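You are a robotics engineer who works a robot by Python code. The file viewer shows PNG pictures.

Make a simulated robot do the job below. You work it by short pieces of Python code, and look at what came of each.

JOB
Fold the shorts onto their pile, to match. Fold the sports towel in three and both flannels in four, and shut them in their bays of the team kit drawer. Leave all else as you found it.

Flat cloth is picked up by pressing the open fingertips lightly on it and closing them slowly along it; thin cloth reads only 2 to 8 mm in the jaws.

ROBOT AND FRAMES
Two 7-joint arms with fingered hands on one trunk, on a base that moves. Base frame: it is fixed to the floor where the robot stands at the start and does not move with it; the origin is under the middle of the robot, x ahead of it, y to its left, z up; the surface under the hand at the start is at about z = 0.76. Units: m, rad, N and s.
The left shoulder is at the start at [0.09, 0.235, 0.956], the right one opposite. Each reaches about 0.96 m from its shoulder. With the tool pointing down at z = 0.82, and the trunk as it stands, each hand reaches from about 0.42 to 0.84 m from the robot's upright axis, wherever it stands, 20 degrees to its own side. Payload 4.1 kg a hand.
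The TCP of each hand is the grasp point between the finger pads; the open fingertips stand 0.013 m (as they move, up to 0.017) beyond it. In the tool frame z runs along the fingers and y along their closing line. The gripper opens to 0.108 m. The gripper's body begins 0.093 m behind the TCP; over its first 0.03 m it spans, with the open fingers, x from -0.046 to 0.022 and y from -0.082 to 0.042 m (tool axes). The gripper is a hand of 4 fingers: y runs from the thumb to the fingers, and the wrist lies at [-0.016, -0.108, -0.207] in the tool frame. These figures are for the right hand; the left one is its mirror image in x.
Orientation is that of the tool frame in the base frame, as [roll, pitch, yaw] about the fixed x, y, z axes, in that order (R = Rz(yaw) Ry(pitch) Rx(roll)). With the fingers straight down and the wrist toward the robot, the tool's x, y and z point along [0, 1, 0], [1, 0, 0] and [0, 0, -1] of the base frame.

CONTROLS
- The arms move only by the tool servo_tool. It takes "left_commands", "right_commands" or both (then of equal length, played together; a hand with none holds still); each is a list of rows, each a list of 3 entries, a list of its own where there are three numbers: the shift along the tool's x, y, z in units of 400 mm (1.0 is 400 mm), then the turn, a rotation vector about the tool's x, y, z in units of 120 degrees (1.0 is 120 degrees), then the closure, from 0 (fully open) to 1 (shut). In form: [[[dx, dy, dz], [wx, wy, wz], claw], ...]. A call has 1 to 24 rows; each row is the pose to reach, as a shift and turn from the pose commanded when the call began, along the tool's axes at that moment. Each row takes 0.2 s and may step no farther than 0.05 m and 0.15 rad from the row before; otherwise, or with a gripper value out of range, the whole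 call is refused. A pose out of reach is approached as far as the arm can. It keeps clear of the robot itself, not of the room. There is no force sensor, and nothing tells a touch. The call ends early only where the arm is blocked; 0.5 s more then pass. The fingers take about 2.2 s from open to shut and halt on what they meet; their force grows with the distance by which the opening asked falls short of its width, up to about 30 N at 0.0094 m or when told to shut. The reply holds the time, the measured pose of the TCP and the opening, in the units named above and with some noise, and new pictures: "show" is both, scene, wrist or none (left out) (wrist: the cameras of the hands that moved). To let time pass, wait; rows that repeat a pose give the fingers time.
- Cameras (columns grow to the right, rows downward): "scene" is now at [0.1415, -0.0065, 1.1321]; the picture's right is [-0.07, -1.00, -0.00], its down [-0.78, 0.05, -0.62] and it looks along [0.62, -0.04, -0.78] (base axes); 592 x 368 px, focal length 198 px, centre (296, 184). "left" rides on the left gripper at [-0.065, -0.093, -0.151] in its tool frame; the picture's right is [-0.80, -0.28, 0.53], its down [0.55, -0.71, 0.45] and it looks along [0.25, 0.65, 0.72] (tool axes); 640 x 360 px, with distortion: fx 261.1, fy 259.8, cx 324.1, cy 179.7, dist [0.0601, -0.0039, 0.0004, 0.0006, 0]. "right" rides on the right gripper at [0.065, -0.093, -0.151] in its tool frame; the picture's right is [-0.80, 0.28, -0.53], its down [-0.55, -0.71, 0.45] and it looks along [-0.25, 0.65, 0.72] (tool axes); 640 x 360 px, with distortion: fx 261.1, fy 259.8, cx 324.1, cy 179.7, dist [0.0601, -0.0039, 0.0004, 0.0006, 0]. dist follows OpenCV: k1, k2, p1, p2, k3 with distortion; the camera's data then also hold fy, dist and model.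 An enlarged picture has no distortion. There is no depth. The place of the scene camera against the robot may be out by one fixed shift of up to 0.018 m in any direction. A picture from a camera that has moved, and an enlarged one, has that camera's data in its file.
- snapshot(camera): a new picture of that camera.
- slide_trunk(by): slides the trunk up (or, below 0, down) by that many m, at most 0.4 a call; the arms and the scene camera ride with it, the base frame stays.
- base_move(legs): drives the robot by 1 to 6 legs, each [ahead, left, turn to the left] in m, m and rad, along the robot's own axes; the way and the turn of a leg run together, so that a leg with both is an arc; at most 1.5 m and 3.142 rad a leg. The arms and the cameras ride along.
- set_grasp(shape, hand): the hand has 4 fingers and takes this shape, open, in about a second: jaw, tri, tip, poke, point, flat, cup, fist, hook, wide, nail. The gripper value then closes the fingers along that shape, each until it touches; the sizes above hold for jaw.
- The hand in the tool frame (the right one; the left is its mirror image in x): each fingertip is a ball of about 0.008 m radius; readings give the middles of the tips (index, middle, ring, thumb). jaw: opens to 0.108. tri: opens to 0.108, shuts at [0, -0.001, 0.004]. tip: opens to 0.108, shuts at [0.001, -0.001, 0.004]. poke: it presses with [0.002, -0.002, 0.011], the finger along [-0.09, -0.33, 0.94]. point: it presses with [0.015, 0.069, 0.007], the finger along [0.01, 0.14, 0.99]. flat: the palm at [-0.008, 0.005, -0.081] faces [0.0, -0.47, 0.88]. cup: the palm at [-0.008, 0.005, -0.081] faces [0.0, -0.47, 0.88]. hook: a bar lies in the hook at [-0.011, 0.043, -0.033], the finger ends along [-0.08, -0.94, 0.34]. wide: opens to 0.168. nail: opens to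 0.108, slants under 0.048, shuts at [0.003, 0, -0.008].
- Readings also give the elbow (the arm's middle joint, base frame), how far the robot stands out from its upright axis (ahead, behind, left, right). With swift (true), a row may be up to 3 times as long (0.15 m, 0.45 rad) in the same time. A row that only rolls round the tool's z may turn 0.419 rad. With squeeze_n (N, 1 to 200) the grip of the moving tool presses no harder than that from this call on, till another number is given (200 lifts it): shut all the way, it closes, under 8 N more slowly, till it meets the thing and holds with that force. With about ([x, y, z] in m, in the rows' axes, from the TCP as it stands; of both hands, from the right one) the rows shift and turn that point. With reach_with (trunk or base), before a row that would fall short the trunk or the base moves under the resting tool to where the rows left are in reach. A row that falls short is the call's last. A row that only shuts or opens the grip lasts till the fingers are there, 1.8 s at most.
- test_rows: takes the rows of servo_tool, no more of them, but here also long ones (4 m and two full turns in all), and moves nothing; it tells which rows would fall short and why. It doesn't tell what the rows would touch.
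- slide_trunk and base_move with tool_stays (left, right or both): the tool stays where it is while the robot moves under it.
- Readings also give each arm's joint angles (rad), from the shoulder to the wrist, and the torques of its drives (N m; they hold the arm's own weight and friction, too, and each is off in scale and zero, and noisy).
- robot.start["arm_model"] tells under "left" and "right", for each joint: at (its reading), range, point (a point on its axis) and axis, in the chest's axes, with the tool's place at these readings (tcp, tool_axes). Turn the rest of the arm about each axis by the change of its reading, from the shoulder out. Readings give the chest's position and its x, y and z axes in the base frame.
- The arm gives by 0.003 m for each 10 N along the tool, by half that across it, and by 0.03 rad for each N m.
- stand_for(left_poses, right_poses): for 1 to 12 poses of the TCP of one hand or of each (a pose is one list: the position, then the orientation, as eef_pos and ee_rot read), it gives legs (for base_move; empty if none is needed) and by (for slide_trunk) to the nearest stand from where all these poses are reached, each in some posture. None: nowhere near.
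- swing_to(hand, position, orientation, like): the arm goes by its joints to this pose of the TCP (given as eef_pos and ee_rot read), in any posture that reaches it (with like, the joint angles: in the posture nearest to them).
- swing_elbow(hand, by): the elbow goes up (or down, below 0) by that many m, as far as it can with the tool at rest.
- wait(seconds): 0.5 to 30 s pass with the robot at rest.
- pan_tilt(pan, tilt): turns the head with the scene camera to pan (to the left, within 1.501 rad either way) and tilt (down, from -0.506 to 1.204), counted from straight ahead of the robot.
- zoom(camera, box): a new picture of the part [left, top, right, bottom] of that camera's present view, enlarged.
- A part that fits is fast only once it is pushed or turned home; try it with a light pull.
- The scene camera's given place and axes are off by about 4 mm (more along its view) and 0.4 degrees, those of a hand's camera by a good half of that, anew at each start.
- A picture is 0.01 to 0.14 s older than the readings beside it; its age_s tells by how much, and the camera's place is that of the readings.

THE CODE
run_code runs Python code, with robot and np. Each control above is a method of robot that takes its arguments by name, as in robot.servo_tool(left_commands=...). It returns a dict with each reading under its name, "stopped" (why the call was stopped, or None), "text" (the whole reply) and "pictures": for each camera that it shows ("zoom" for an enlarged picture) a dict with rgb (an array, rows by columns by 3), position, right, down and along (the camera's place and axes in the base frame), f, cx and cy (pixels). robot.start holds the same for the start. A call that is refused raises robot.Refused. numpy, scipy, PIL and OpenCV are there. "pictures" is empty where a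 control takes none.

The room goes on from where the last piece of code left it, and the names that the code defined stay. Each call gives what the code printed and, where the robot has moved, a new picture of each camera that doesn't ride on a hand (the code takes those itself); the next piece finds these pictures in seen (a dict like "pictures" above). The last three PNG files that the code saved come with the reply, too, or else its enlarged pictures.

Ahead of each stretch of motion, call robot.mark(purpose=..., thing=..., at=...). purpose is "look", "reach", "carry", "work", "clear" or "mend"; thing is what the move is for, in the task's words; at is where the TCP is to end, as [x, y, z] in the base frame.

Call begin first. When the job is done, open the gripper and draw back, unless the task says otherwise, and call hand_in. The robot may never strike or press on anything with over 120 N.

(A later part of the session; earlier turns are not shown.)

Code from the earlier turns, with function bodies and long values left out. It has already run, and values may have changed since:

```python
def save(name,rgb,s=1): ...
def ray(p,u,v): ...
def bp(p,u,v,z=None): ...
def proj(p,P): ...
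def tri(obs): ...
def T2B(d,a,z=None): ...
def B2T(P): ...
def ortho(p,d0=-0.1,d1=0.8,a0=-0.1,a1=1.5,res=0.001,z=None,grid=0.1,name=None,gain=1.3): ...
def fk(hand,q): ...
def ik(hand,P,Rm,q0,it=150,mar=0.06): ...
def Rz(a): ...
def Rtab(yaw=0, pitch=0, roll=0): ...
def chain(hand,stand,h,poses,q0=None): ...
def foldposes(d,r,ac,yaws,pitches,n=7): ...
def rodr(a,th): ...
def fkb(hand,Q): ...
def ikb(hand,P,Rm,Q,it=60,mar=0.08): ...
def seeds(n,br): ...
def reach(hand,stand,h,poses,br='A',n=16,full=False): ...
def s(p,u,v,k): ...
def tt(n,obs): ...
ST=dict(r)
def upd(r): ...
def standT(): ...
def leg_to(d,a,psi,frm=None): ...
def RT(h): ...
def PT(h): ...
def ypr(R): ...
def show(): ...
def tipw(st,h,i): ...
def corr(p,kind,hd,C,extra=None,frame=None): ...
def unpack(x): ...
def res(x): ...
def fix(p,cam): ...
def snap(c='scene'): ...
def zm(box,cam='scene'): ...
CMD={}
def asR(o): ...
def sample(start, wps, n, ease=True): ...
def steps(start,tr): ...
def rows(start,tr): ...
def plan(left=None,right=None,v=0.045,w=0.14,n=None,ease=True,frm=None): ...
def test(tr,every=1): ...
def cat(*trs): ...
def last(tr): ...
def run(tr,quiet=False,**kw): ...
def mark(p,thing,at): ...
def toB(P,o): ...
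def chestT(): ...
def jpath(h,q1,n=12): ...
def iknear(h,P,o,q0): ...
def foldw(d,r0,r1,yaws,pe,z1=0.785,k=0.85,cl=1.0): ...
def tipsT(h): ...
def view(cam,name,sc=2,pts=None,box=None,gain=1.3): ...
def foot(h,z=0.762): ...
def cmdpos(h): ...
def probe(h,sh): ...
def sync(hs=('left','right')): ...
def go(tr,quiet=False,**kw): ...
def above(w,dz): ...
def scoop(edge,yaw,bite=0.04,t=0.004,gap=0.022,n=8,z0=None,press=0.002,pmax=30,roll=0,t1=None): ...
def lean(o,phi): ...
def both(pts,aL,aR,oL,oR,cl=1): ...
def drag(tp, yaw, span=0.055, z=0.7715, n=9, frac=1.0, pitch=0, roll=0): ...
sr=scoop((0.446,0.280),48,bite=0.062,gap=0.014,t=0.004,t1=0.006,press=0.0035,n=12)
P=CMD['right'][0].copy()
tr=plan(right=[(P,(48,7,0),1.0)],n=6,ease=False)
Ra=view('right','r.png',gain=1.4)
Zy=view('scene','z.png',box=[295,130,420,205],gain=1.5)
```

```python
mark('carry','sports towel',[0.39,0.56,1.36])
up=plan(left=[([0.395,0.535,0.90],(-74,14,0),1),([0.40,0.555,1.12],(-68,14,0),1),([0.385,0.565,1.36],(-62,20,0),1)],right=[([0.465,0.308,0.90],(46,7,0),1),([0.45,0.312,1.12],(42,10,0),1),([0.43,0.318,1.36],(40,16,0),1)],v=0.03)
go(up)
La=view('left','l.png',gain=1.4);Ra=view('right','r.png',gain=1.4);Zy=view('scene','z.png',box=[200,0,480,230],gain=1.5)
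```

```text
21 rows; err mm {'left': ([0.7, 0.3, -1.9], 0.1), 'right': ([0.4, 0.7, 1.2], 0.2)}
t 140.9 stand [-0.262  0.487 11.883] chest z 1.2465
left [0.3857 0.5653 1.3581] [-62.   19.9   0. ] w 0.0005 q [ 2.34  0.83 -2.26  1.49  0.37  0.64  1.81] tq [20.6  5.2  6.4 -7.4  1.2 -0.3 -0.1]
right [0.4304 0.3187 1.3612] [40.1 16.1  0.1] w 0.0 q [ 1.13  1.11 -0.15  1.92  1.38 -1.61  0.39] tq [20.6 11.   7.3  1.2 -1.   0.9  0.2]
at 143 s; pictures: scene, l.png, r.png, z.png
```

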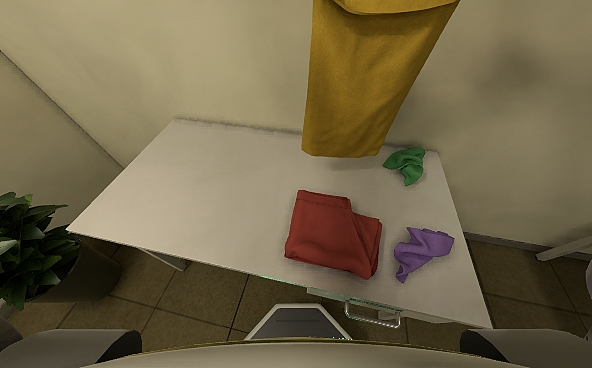

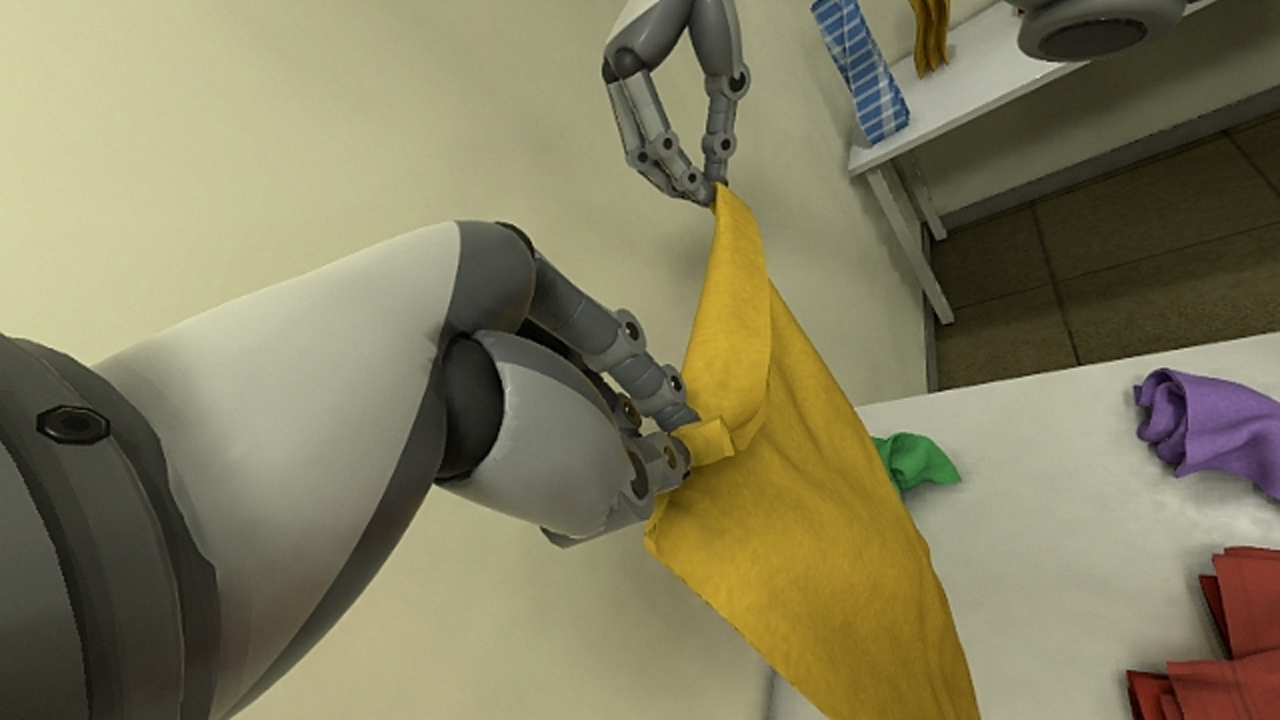

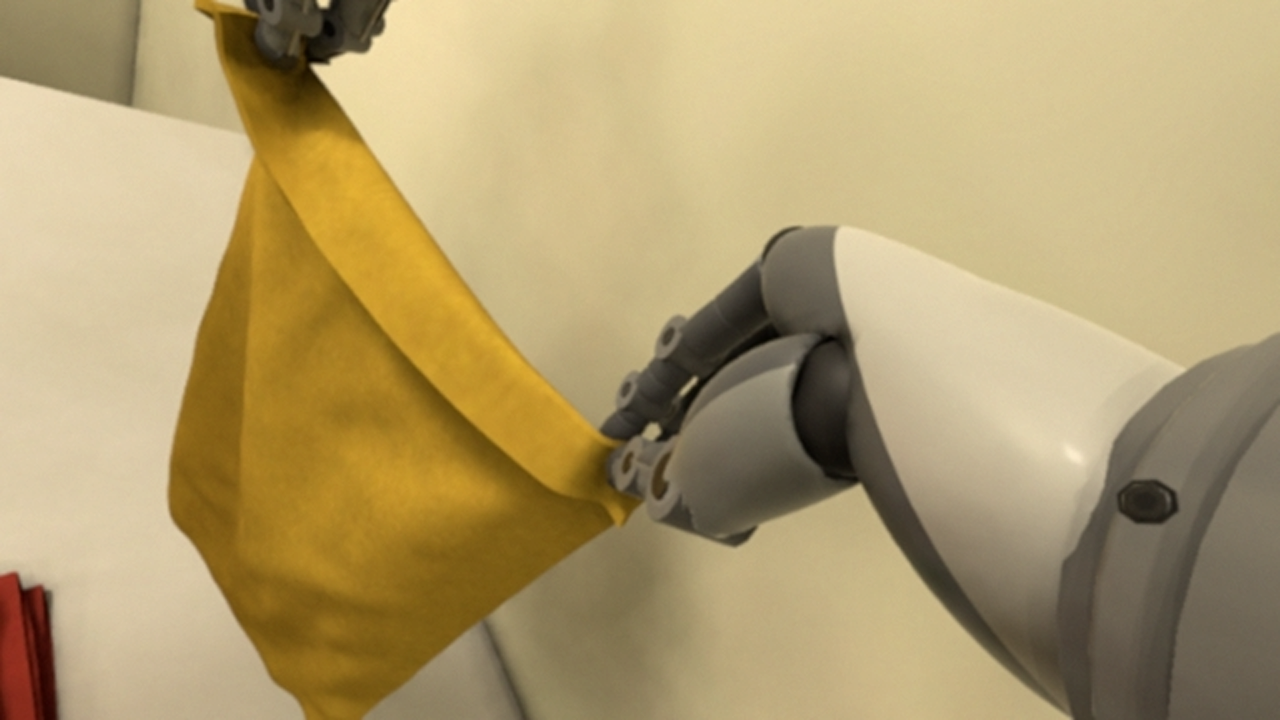

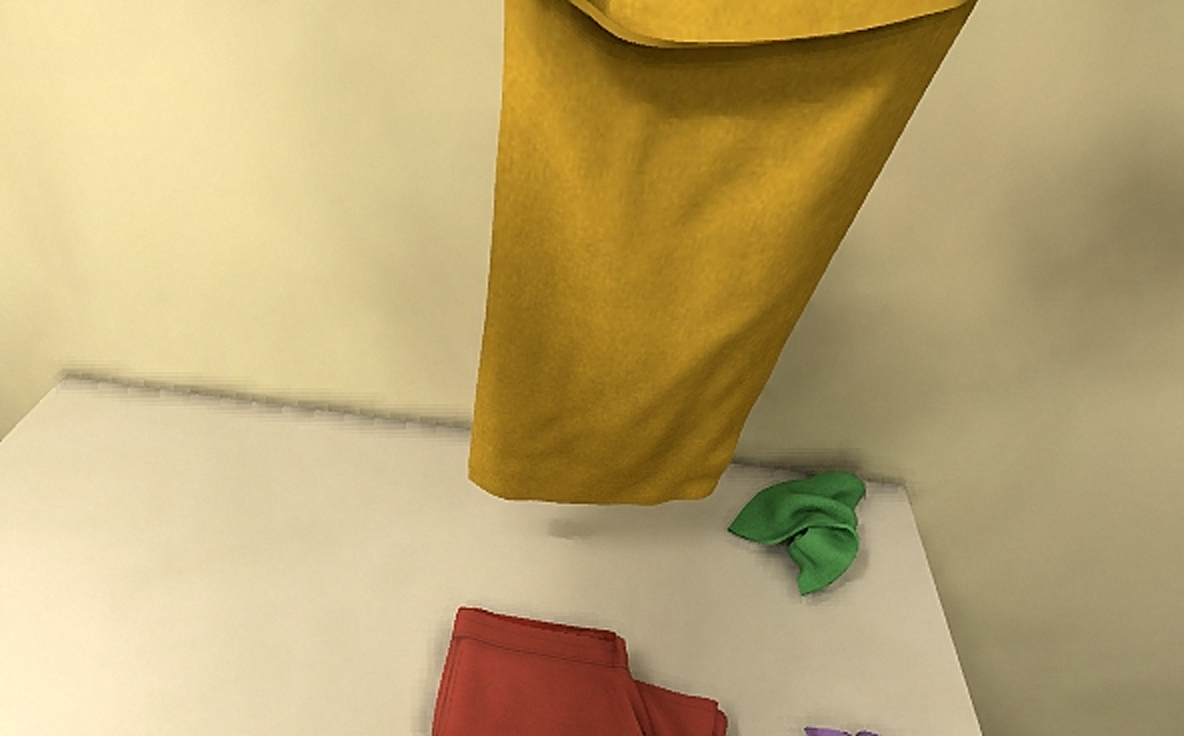

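```python
def onplane(p,u,v,A,B,sc=2):
    d=ray(p,(u+.5)/sc-.5,(v+.5)/sc-.5);A=T2B(*A);B=T2B(*B);n=np.cross(B-A,[0,0,1]);o=p['position']
    return B2T(o+d*((A-o)@n)/(d@n))
for uv in [(470,478),(500,497),(650,505),(716,492),(650,45),(505,0),(975,0)]: print(uv,np.round(onplane(Zy,*uv,PT('left'),PT('right')),3))
Z=view('scene','z.png',box=[285,105,405,180],gain=1.8)
Z=view('right','r.png',box=[40,180,300,360],gain=1.5)
```

```text
(470, 478) [0.379 0.601 0.948]
(500, 497) [0.385 0.568 0.92 ]
(650, 505) [0.415 0.403 0.911]
(716, 492) [0.427 0.337 0.932]
(650, 45) [0.398 0.496 1.311]
(505, 0) [0.382 0.586 1.332]
(975, 0) [0.431 0.314 1.331]
at 143 s; pictures: z.png, r.png
```

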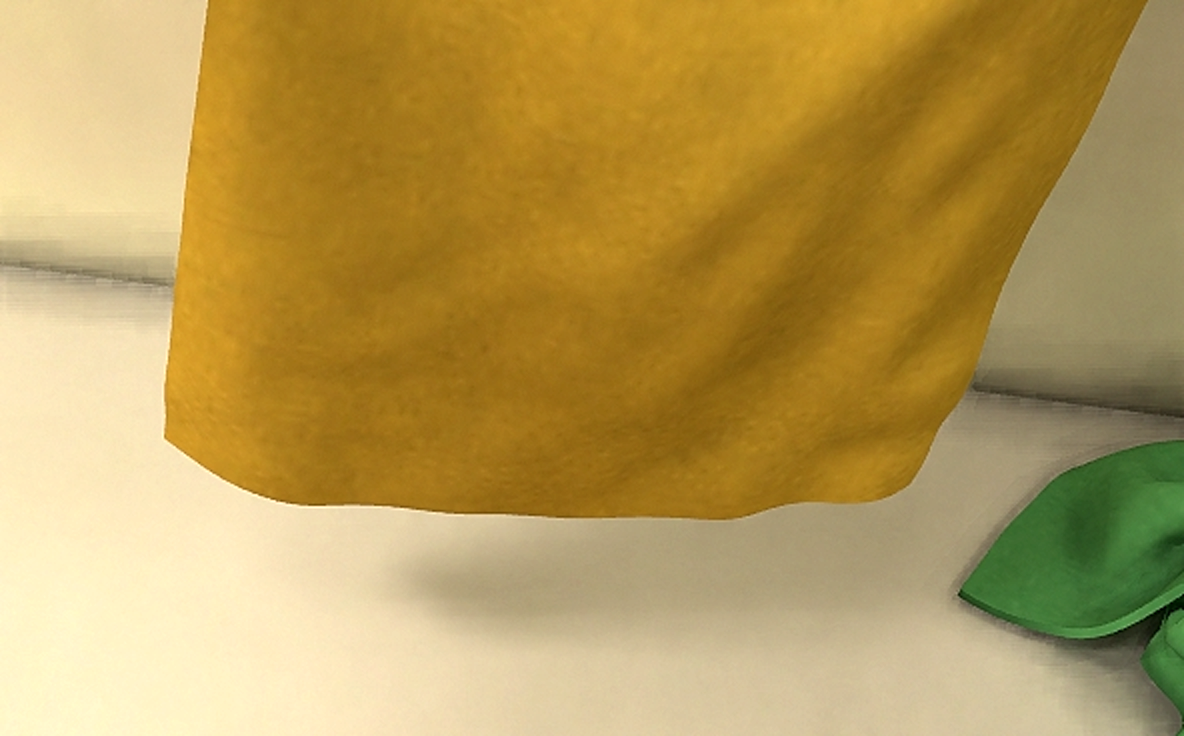

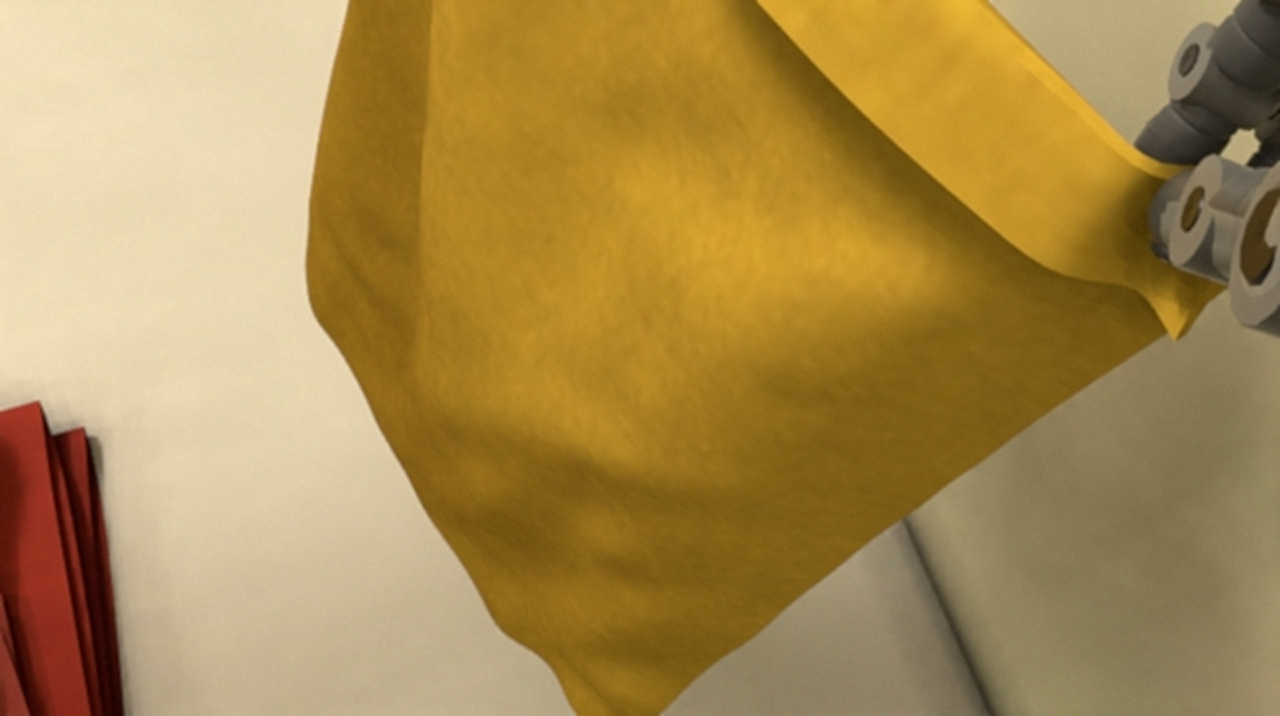

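```python
mark('carry','sports towel',[0.19,1.06,1.36])
r=upd(robot.base_move(legs=[leg_to(-0.47,1.12,0)]));sync();show()
AT=1.17;HW=0.128
oL,oR=(-55,15,0),(45,12,0)
def bw(pts,ac,hw,yl,yr,cl=1):
    return dict(left=[([d,ac+hw,z],(yl,p,0),cl) for d,z,p in pts],right=[([d,ac-hw,z],(yr,p,0),cl) for d,z,p in pts])
W=bw([(-0.035,1.29,10),(-0.045,1.12,5)],AT,HW,-55,45)
W['left'].insert(0,([0.08,1.18,1.345],(-65,15,0),1));W['right'].insert(0,([0.075,0.926,1.345],(36,14,0),1))
t1=plan(**W,v=0.04)
t2=plan(**bw([(0.03,1.01,5),(0.15,0.92,12),(0.33,0.86,25)],AT,HW,-50,42),v=0.035,frm=last(t1))
t3=plan(**bw([(0.27,0.885,20),(0.20,0.83,18),(0.165,0.79,15)],AT,HW,-55,42),v=0.03,frm=last(t2))
test(cat(t1,t2,t3))
```

```text
t 147.0 stand [-0.464  1.106 -0.665] chest z 1.2456
left [0.1866 1.0491 1.3596] [-74.4  19.9   0.1] w 0.0001 q [ 2.34  0.83 -2.26  1.49  0.37  0.64  1.81] tq [20.2  4.3  7.2 -7.2  1.3 -0.1 -0. ]
right [0.1756 0.7974 1.3615] [27.6 16.1 -0. ] w 0.0 q [ 1.13  1.11 -0.14  1.92  1.38 -1.61  0.39] tq [20.4 10.5  7.5  0.8 -1.   1.   0.2]
23 of 45 rows: right hand would fall short: row 6, 7, 8, 9, 10, 11, 12, 13, 14, 15 (row 6: joint 4, 6 at its end (1 is at the shoulder); short by 0.006 m and 0.0 rad; another posture of the arm reaches the last pose; with reach_with the robot looks for a place from which the rows are in reach)
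left fingertips at the last pose, as now bent (base frame): [[0.964, 0.837, 0.788], [0.984, 0.847, 0.789], [0.999, 0.857, 0.791], [0.97, 0.851, 0.791]]
right fingertips at the last pose, as now bent (base frame): [[0.886, 0.628, 0.787], [0.892, 0.608, 0.787], [0.89, 0.59, 0.79], [0.877, 0.616, 0.788]]
at 148 s; pictures: scene
```

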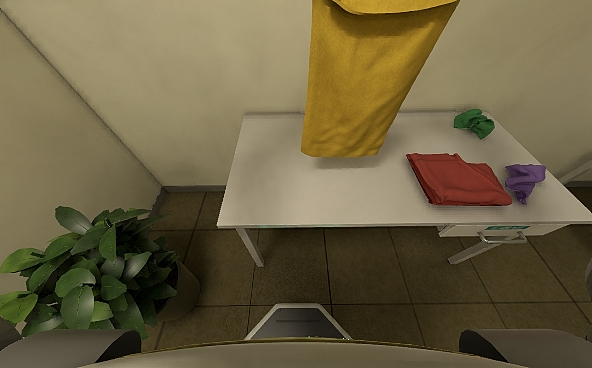

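```python
def bw2(pts,ac,hw,cl=1):
    return dict(left=[([d,ac+hw,z],ol,cl) for d,z,ol,orr in pts],right=[([d,ac-hw,z],orr,cl) for d,z,ol,orr in pts])
for AT,yr,pr in ((1.17,80,0),(1.15,85,-10),(1.15,70,-20)):
    W=bw2([(-0.03,1.26,(-75,5,0),(yr,pr,0)),(-0.04,1.12,(-75,0,0),(yr,pr,0))],AT,HW)
    W['left'].insert(0,([0.08,1.17,1.33],(-75,15,0),1));W['right'].insert(0,([0.075,0.916,1.33],(55,8,0),1))
    t1=plan(**W,v=0.04)
    t2=plan(**bw2([(0.03,1.01,(-70,3,0),(yr-10,pr/2,0)),(0.15,0.92,(-60,12,0),(55,8,0)),(0.33,0.86,(-50,25,0),(42,25,0))],AT,HW),v=0.035,frm=last(t1))
    t3=plan(**bw([(0.27,0.885,20),(0.20,0.83,18),(0.165,0.79,15)],AT,HW,-55,42),v=0.03,frm=last(t2))
    test(cat(t1,t2,t3))
```

```text
22 of 43 rows: every row is in reach
left fingertips at the last pose, as now bent (base frame): [[0.964, 0.837, 0.788], [0.984, 0.847, 0.789], [0.999, 0.857, 0.791], [0.97, 0.851, 0.791]]
right fingertips at the last pose, as now bent (base frame): [[0.886, 0.628, 0.787], [0.892, 0.608, 0.787], [0.89, 0.59, 0.79], [0.877, 0.616, 0.788]]
22 of 43 rows: every row is in reach
left fingertips at the last pose, as now bent (base frame): [[0.957, 0.818, 0.788], [0.977, 0.828, 0.789], [0.992, 0.839, 0.791], [0.963, 0.832, 0.791]]
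right fingertips at the last pose, as now bent (base frame): [[0.878, 0.609, 0.787], [0.885, 0.589, 0.787], [0.883, 0.572, 0.79], [0.869, 0.597, 0.788]]
22 of 43 rows: every row is in reach
left fingertips at the last pose, as now bent (base frame): [[0.957, 0.818, 0.788], [0.977, 0.828, 0.789], [0.992, 0.839, 0.791], [0.963, 0.832, 0.791]]
right fingertips at the last pose, as now bent (base frame): [[0.878, 0.609, 0.787], [0.885, 0.589, 0.787], [0.883, 0.572, 0.79], [0.869, 0.597, 0.788]]
at 148 s; pictures: scene
```

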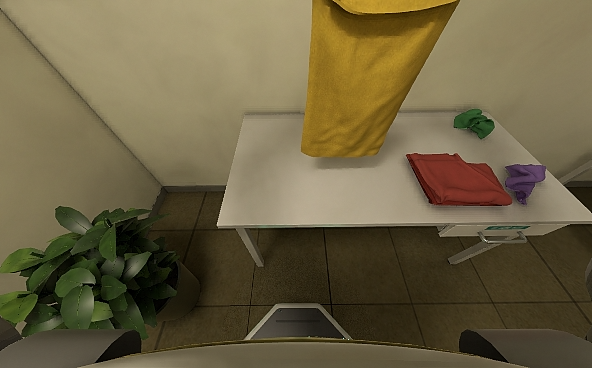

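```python
AT=1.16
mark('work','sports towel',[0.32,AT+HW,0.865])
W=bw2([(-0.055,1.27,(-78,3,0),(80,-8,0)),(-0.065,1.20,(-78,0,0),(80,-10,0)),(-0.06,1.12,(-75,0,0),(80,-10,0))],AT,HW)
W['left'].insert(0,([0.06,1.17,1.33],(-75,15,0),1));W['right'].insert(0,([0.055,0.916,1.33],(55,6,0),1))
t1=plan(**W,v=0.032)
t2=plan(**bw2([(0.02,1.02,(-70,3,0),(70,-4,0)),(0.15,0.92,(-60,12,0),(55,8,0)),(0.31,0.865,(-50,25,0),(42,25,0))],AT,HW),v=0.03,frm=last(t1))
r=test(cat(t1,t2))
if 'every row' in r['text']:
    go(t1);Z=view('scene','z.png',box=[170,30,400,270],gain=1.5);La=view('left','l.png',gain=1.4)
```

```text
20 of 40 rows: every row is in reach
left fingertips at the last pose, as now bent (base frame): [[1.097, 0.774, 0.866], [1.116, 0.785, 0.866], [1.13, 0.797, 0.867], [1.101, 0.789, 0.866]]
right fingertips at the last pose, as now bent (base frame): [[1.017, 0.566, 0.864], [1.024, 0.546, 0.864], [1.022, 0.528, 0.866], [1.008, 0.554, 0.863]]
22 rows; err mm {'left': ([-2.8, 1.4, 2.4], 0.4), 'right': ([-2.0, 3.8, 1.9], 0.4)}
t 154.7 stand [-0.464  1.106 -0.665] chest z 1.246
left [-0.0628  1.2894  1.1224] [-75.2   0.3  -0.1] w 0.0001 q [ 2.1   1.59 -2.2   2.3  -0.92  0.58  2.44] tq [11.  -1.1  6.2 -3.8  0.2  0.4 -0.3]
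right [-0.062   1.0358  1.1219] [79.8 -9.7  0.1] w 0.0 q [ 2.58  0.9  -2.33  2.52  2.17 -0.18 -0.05] tq [14.7  0.8  1.7 -1.5 -0.3 -1.3 -0.1]
at 157 s; pictures: scene, z.png, l.png
```

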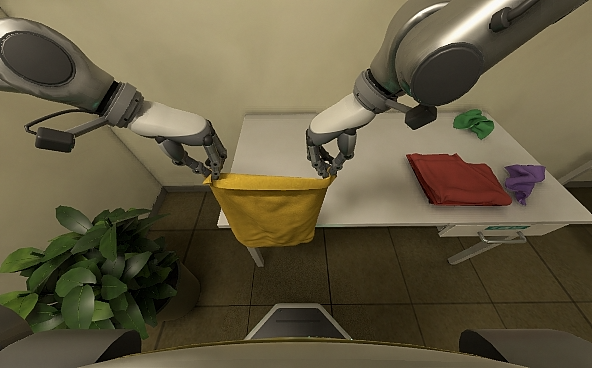

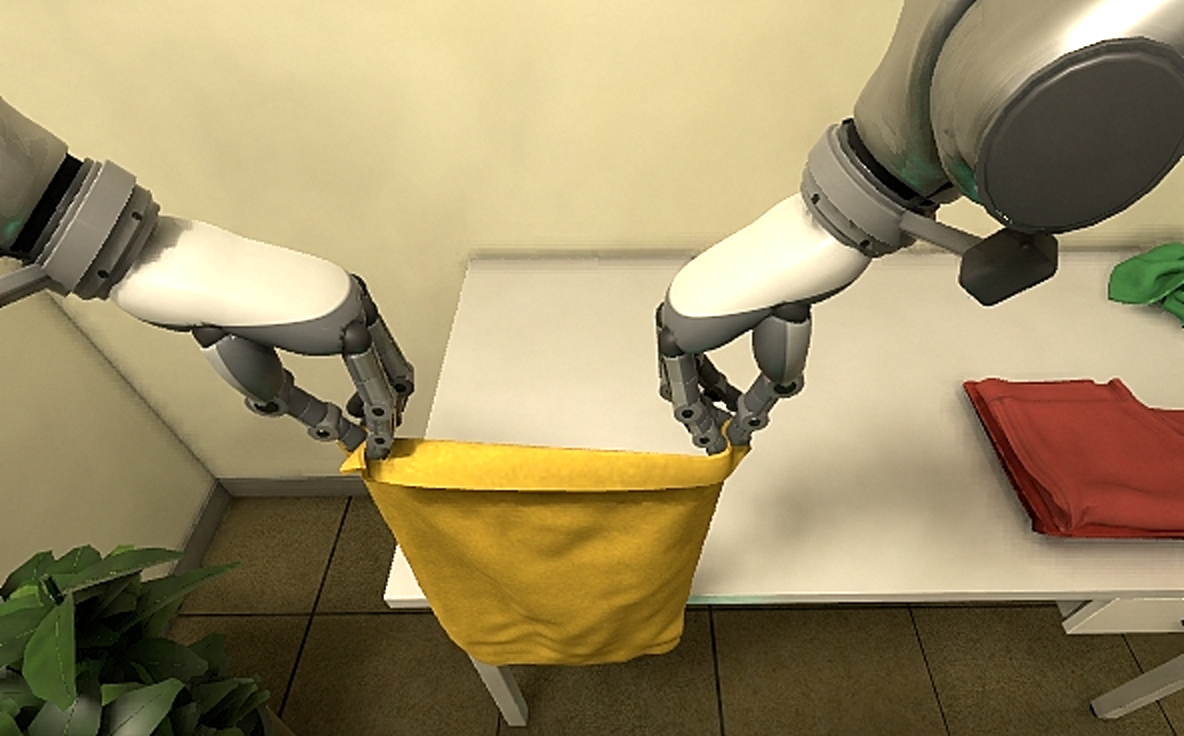

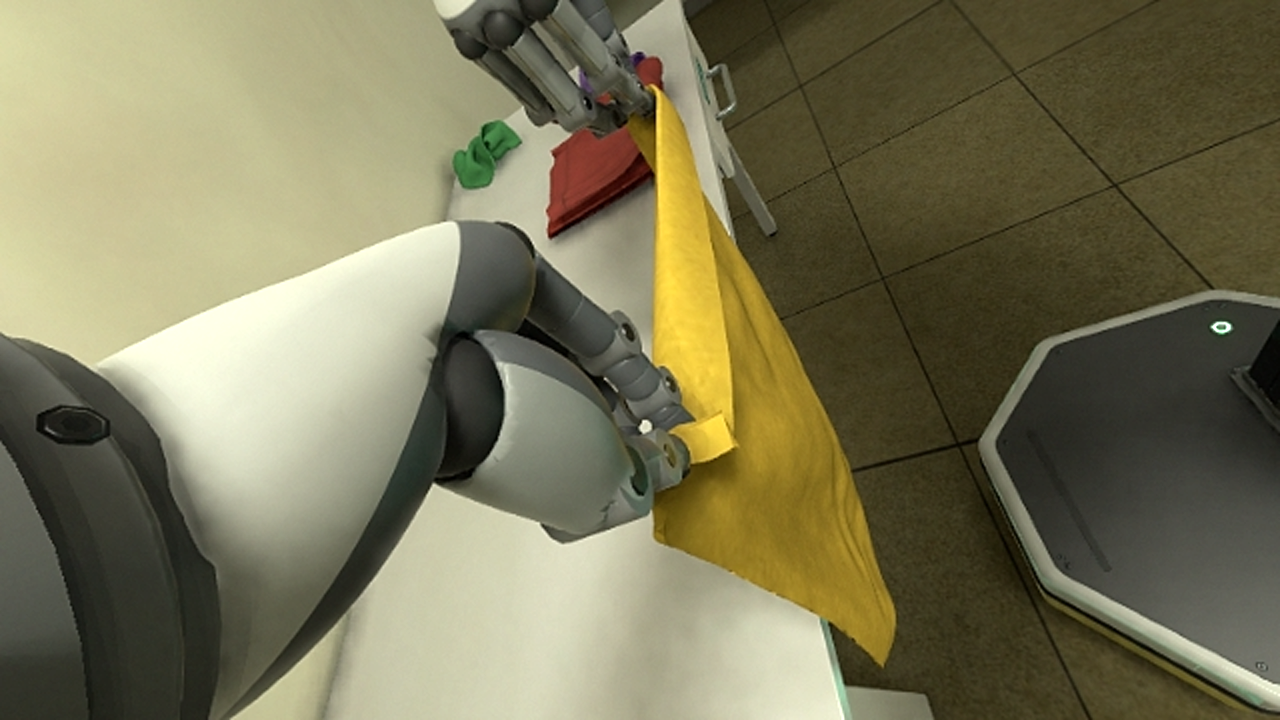

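```python
go(t2);Z=view('scene','z.png',box=[200,100,360,250],gain=1.5);ortho(Z,d0=-0.12,d1=0.45,a0=0.9,a1=1.42,res=0.0007,z=0.760,grid=0.05,name='o2.png',gain=1.5);La=view('left','l.png',gain=1.4)
```

```text
18 rows; err mm {'left': ([0.9, -0.5, -1.0], 0.3), 'right': ([0.8, 1.8, -0.8], 0.4)}
t 161.7 stand [-0.464  1.106 -0.665] chest z 1.2436
left [0.3109 1.2875 0.864 ] [-50.   25.2  -0.3] w 0.0001 q [ 0.9   0.84 -1.28  1.11 -0.35  0.36  1.53] tq [22.1 11.7  8.8  1.2  0.6 -0.1 -0.1]
right [0.3108 1.0338 0.8642] [42.1 24.6 -0.1] w 0.0 q [ 1.6   0.57 -2.24  1.45  2.39  0.45 -0.33] tq [28.2  8.8  5.4 -2.6 -0.5  1.2  0.1]
at 163 s; pictures: scene, z.png, o2.png, l.png
```

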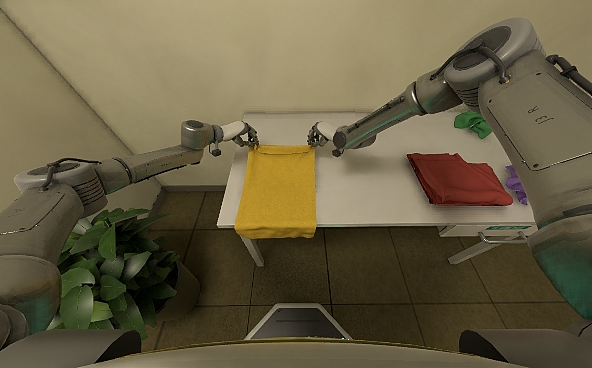

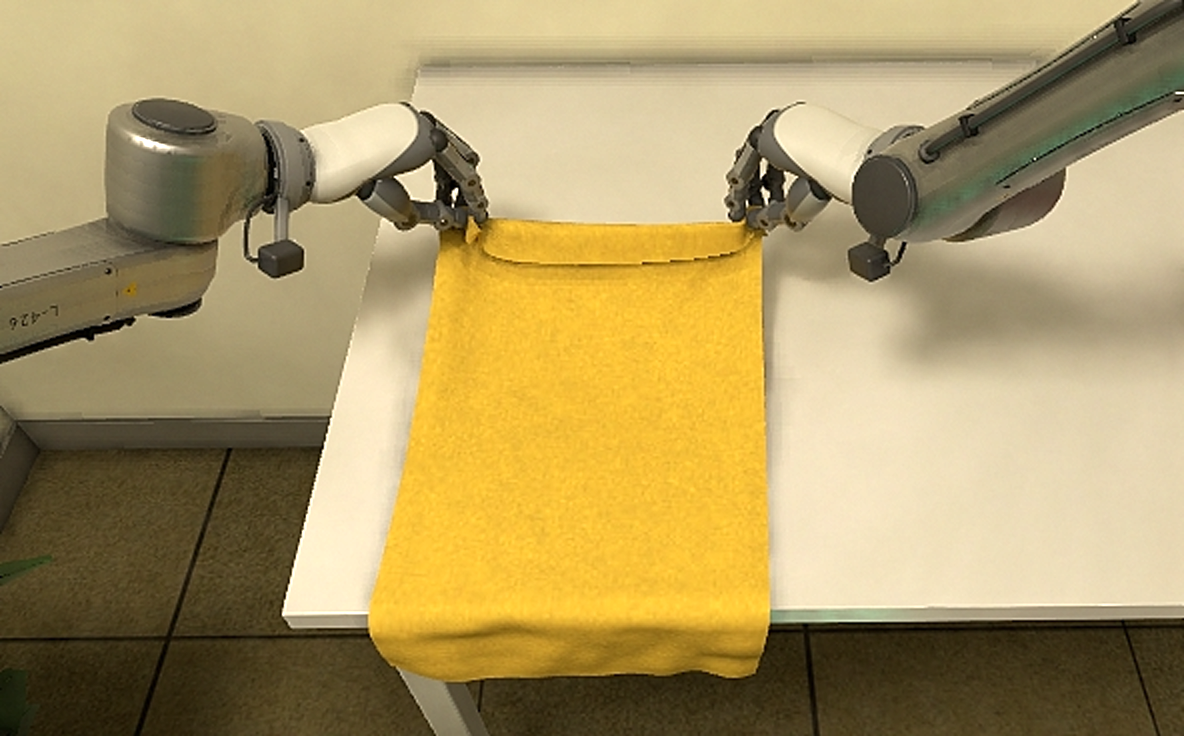

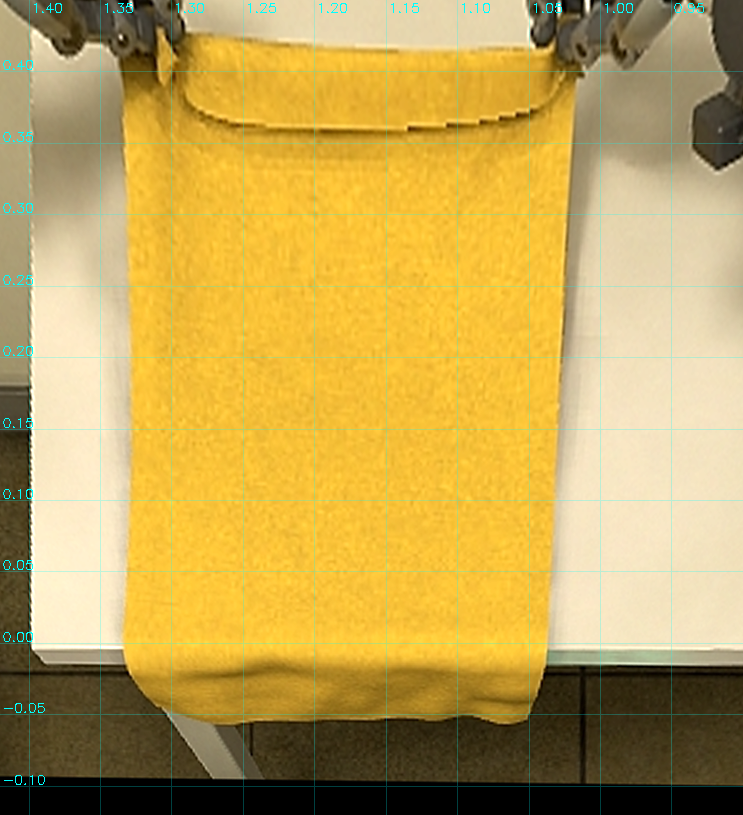

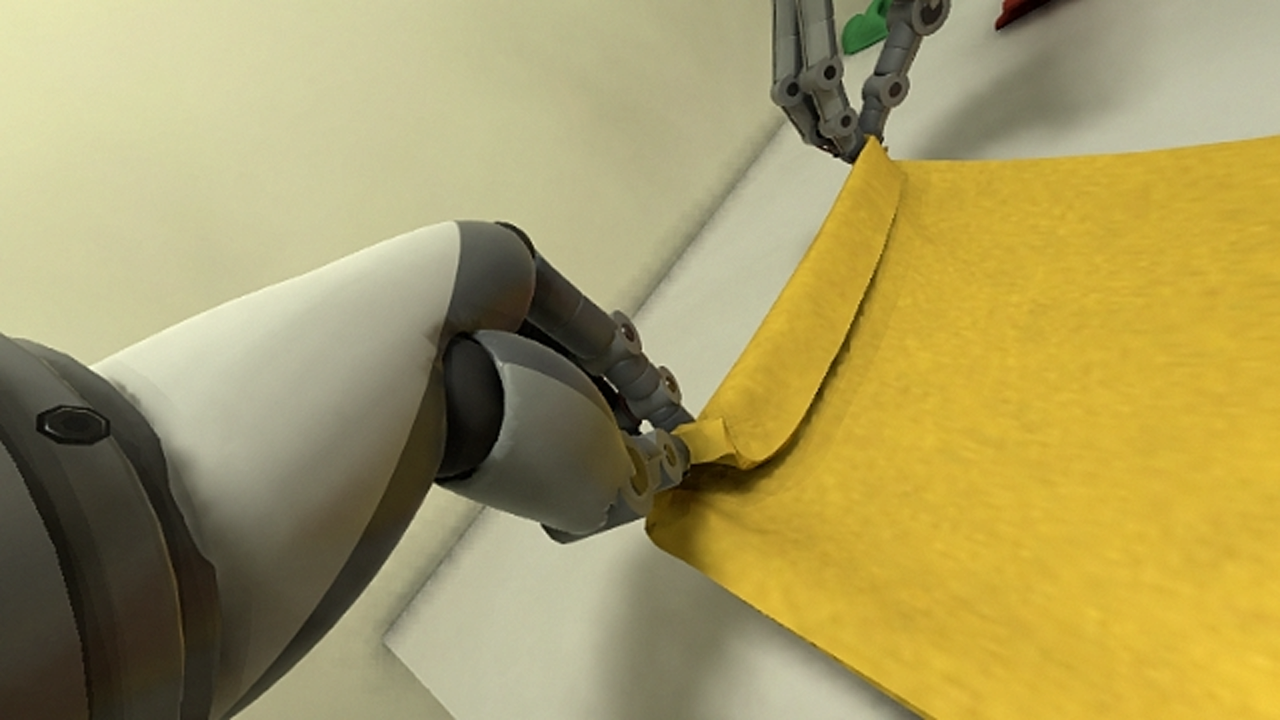

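```python
go(plan(**bw2([(0.375,0.82,(-48,32,0),(40,32,0))],AT+0.008,HW),v=0.02))
Z=view('scene','z.png',box=[200,100,360,250],gain=1.5);ortho(Z,d0=-0.12,d1=0.5,a0=0.9,a1=1.42,res=0.0007,z=0.760,grid=0.05,name='o2.png',gain=1.5);La=view('left','l.png',gain=1.4)
```

```text
5 rows; err mm {'left': ([-0.9, 0.2, 0.8], 0.3), 'right': ([0.2, 0.7, -1.5], 0.2)}
t 164.9 stand [-0.464  1.106 -0.665] chest z 1.2436
left [0.3741 1.2962 0.8208] [-48.2  31.9   0.3] w 0.0001 q [ 0.89  0.54 -1.13  0.55 -0.18  0.63  1.2 ] tq [23.4  9.6  5.9  1.6  0.9  0.5 -0.1]
right [0.3752 1.0407 0.8185] [40.1 31.9 -0.2] w 0.0 q [ 1.34  0.46 -2.05  1.05  2.03  0.43 -0.12] tq [28.9  8.4  6.1 -2.9 -0.7  1.1  0.2]
at 165 s; pictures: scene, z.png, o2.png, l.png
```

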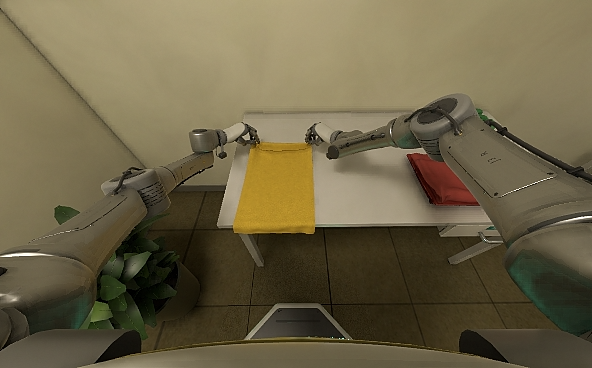

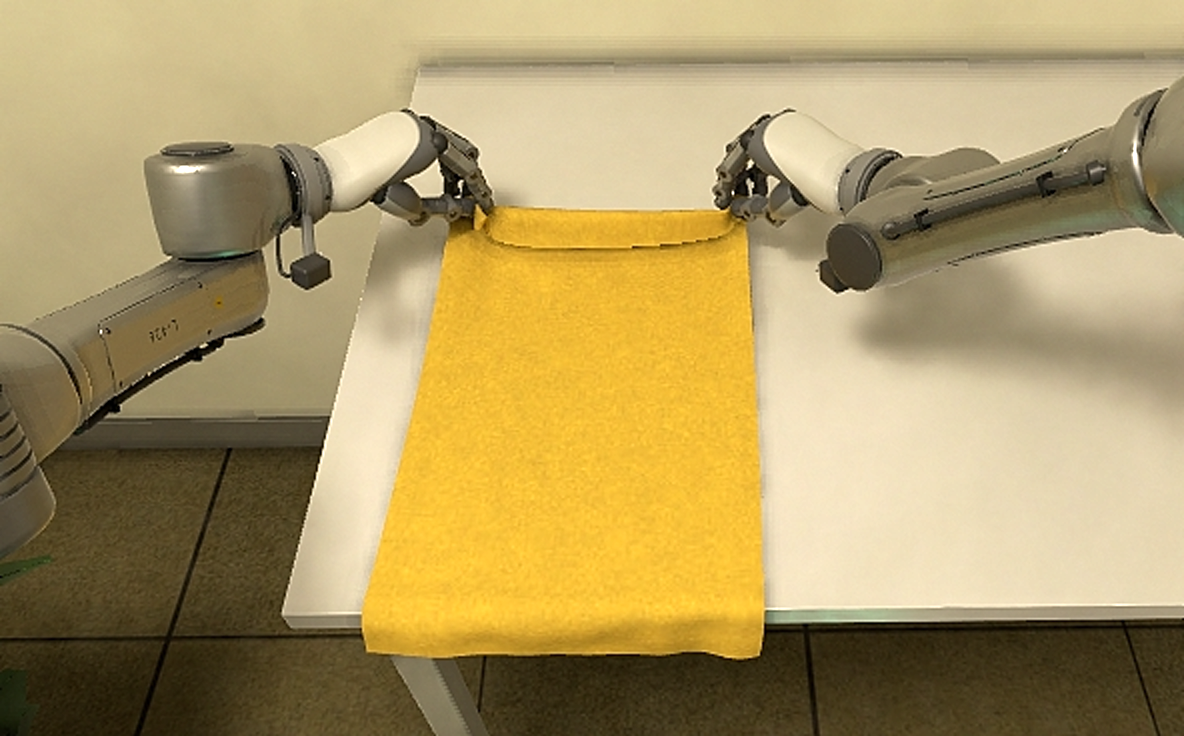

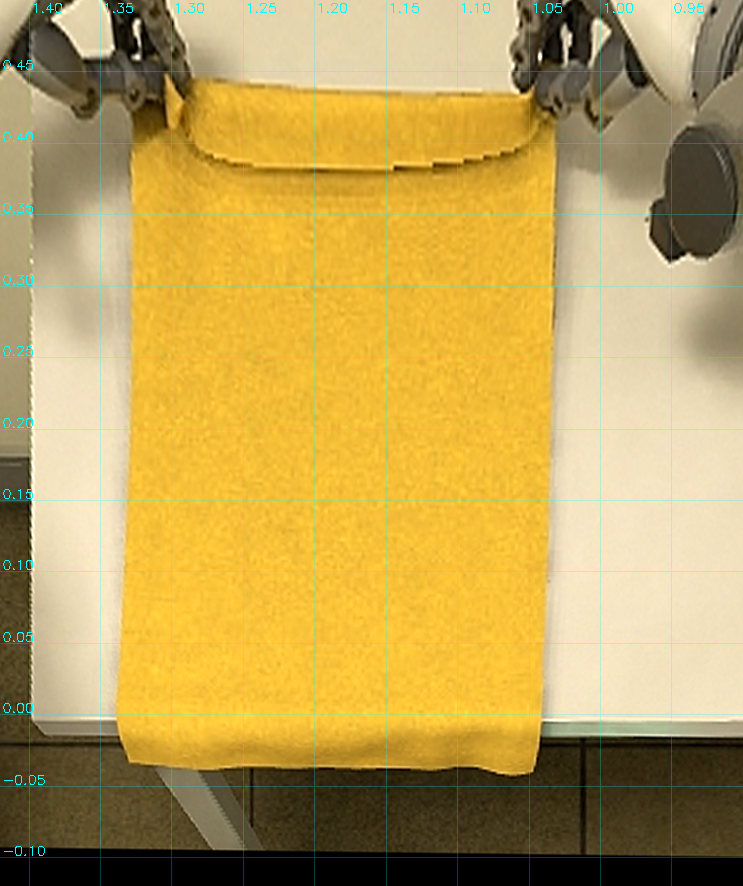

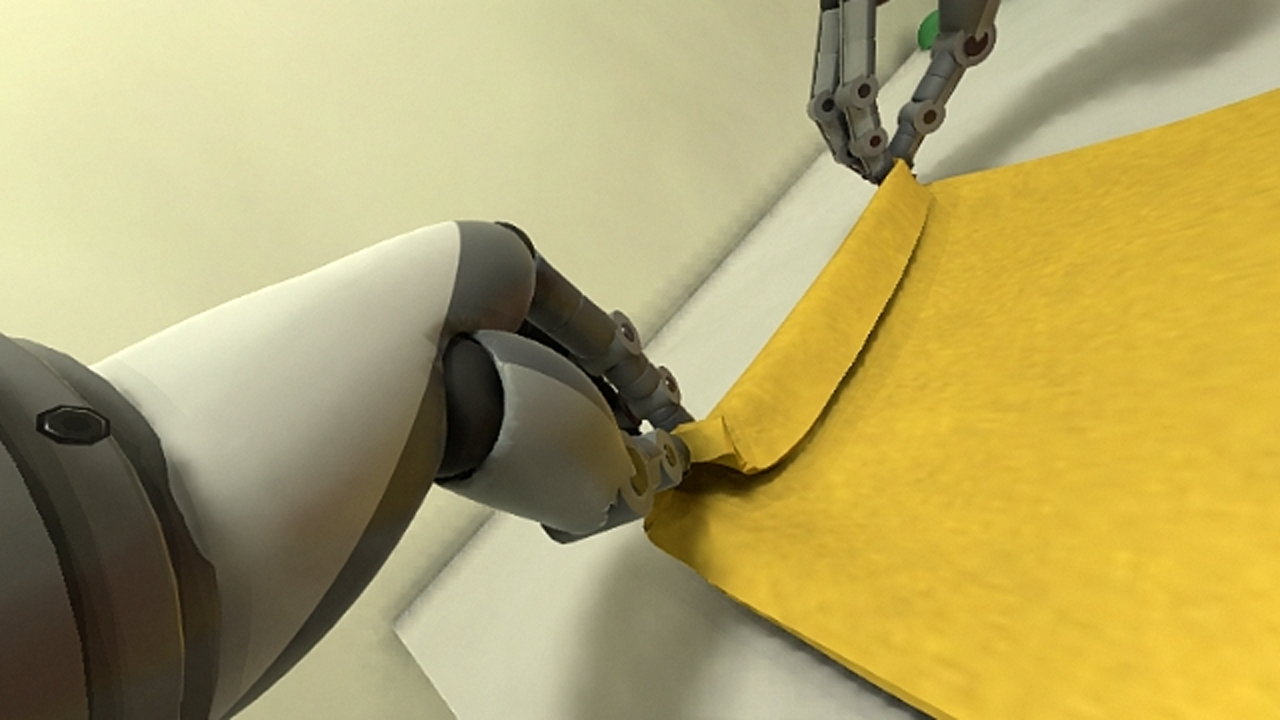

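```python
ac=1.176
W=bw2([(0.335,0.862,(-55,26,0),(38,26,0)),(0.275,0.88,(-65,20,0),(34,20,0)),(0.205,0.835,(-78,12,0),(28,12,0)),(0.16,0.79,(-85,8,0),(25,8,0))],ac,HW+0.001)
go(plan(**W,v=0.022))
Z=view('scene','z.png',box=[200,100,360,250],gain=1.5);ortho(Z,d0=-0.12,d1=0.4,a0=0.9,a1=1.42,res=0.0007,z=0.765,grid=0.05,name='o2.png',gain=1.5);La=view('left','l.png',gain=1.4)
```

```text
16 of 16 right hand would fall short: row 10, 11, 12, 13, 14, 15, 16 (row 10: joint 3, 5 at its end (1 is at the shoulder); short by 0.011 m and 0.035 rad; another posture of the arm reaches the last pose; with reach_with the robot looks for a place from which the rows are in reach)
left fingertips at the last pose, as now bent (base frame): [[0.958, 0.851, 0.786], [0.977, 0.849, 0.787], [0.995, 0.851, 0.791], [0.967, 0.861, 0.791]]
right fingertips at the last pose, as now bent (base frame): [[0.887, 0.632, 0.786], [0.886, 0.611, 0.786], [0.879, 0.595, 0.79], [0.875, 0.623, 0.788]]
Traceback (most recent call last):
  File "code64", line 4, in <module>
    go(plan(**W,v=0.022))
    ~~^^^^^^^^^^^^^^^^^^^
  File "code25", line 7, in go
    print(len(idx),'of',n,r['text']);raise RuntimeError('not run')
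                                     ^^^^^^^^^^^^^^^^^^^^^^^^^^^^^
RuntimeError: not run
at 165 s; pictures: scene
```

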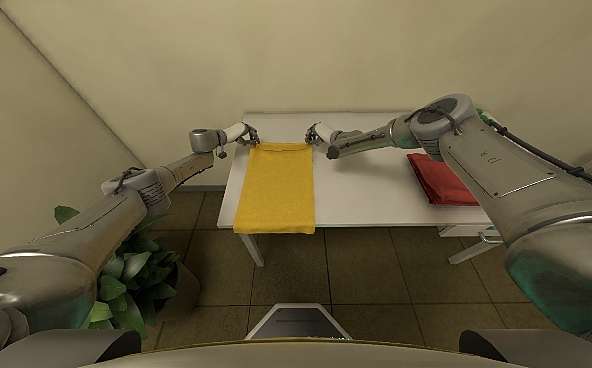

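```python
def ok(tr):
    n=len(next(iter(tr.values())));every=int(np.ceil(n/24));idx=list(range(n-1,-1,-every))[::-1]
    r=robot.test_rows(**{h+'_commands':rows(CMD[h],[tr[h][i] for i in idx]) for h in tr})
    g='every row is in reach' in r['text']
    if not g: print('no:',r['text'].split('\n')[0][:220])
    return g
for yr,pr in ((42,20),(50,15),(55,20),(65,15)):
    W=bw2([(0.335,0.862,(-55,26,0),(42,28,0)),(0.275,0.88,(-65,20,0),((42+yr)/2,24,0)),(0.205,0.835,(-78,12,0),(yr,pr+2,0)),(0.16,0.79,(-85,8,0),(yr,pr,0))],ac,HW+0.001)
    tr=plan(**W,v=0.022)
    if ok(tr):
        print(yr,pr);go(tr)
        Z=view('scene','z.png',box=[200,100,360,250],gain=1.5);ortho(Z,d0=-0.12,d1=0.4,a0=0.9,a1=1.42,res=0.0007,z=0.765,grid=0.05,name='o2.png',gain=1.5);La=view('left','l.png',gain=1.4)
        break
```

```text
42 20
16 rows; err mm {'left': ([-1.1, -0.5, -0.8], 0.2), 'right': ([0.3, -0.2, -1.0], 0.3)}
t 169.8 stand [-0.464  1.106 -0.665] chest z 1.2449
left [0.1589 1.3045 0.7892] [-84.8   8.1   0.1] w 0.0001 q [ 0.95  0.93 -1.51  1.2  -0.61  0.74  1.43] tq [19.6 11.8  8.4  0.2  1.   0.3 -0.2]
right [0.1603 1.0468 0.789 ] [41.9 19.9  0.2] w 0.0 q [ 1.58  0.54 -2.31  1.79  2.69  0.75 -0.65] tq [24.7  7.3  4.3  0.7 -0.3  0.8  0.1]
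at 170 s; pictures: scene, z.png, o2.png, l.png
```

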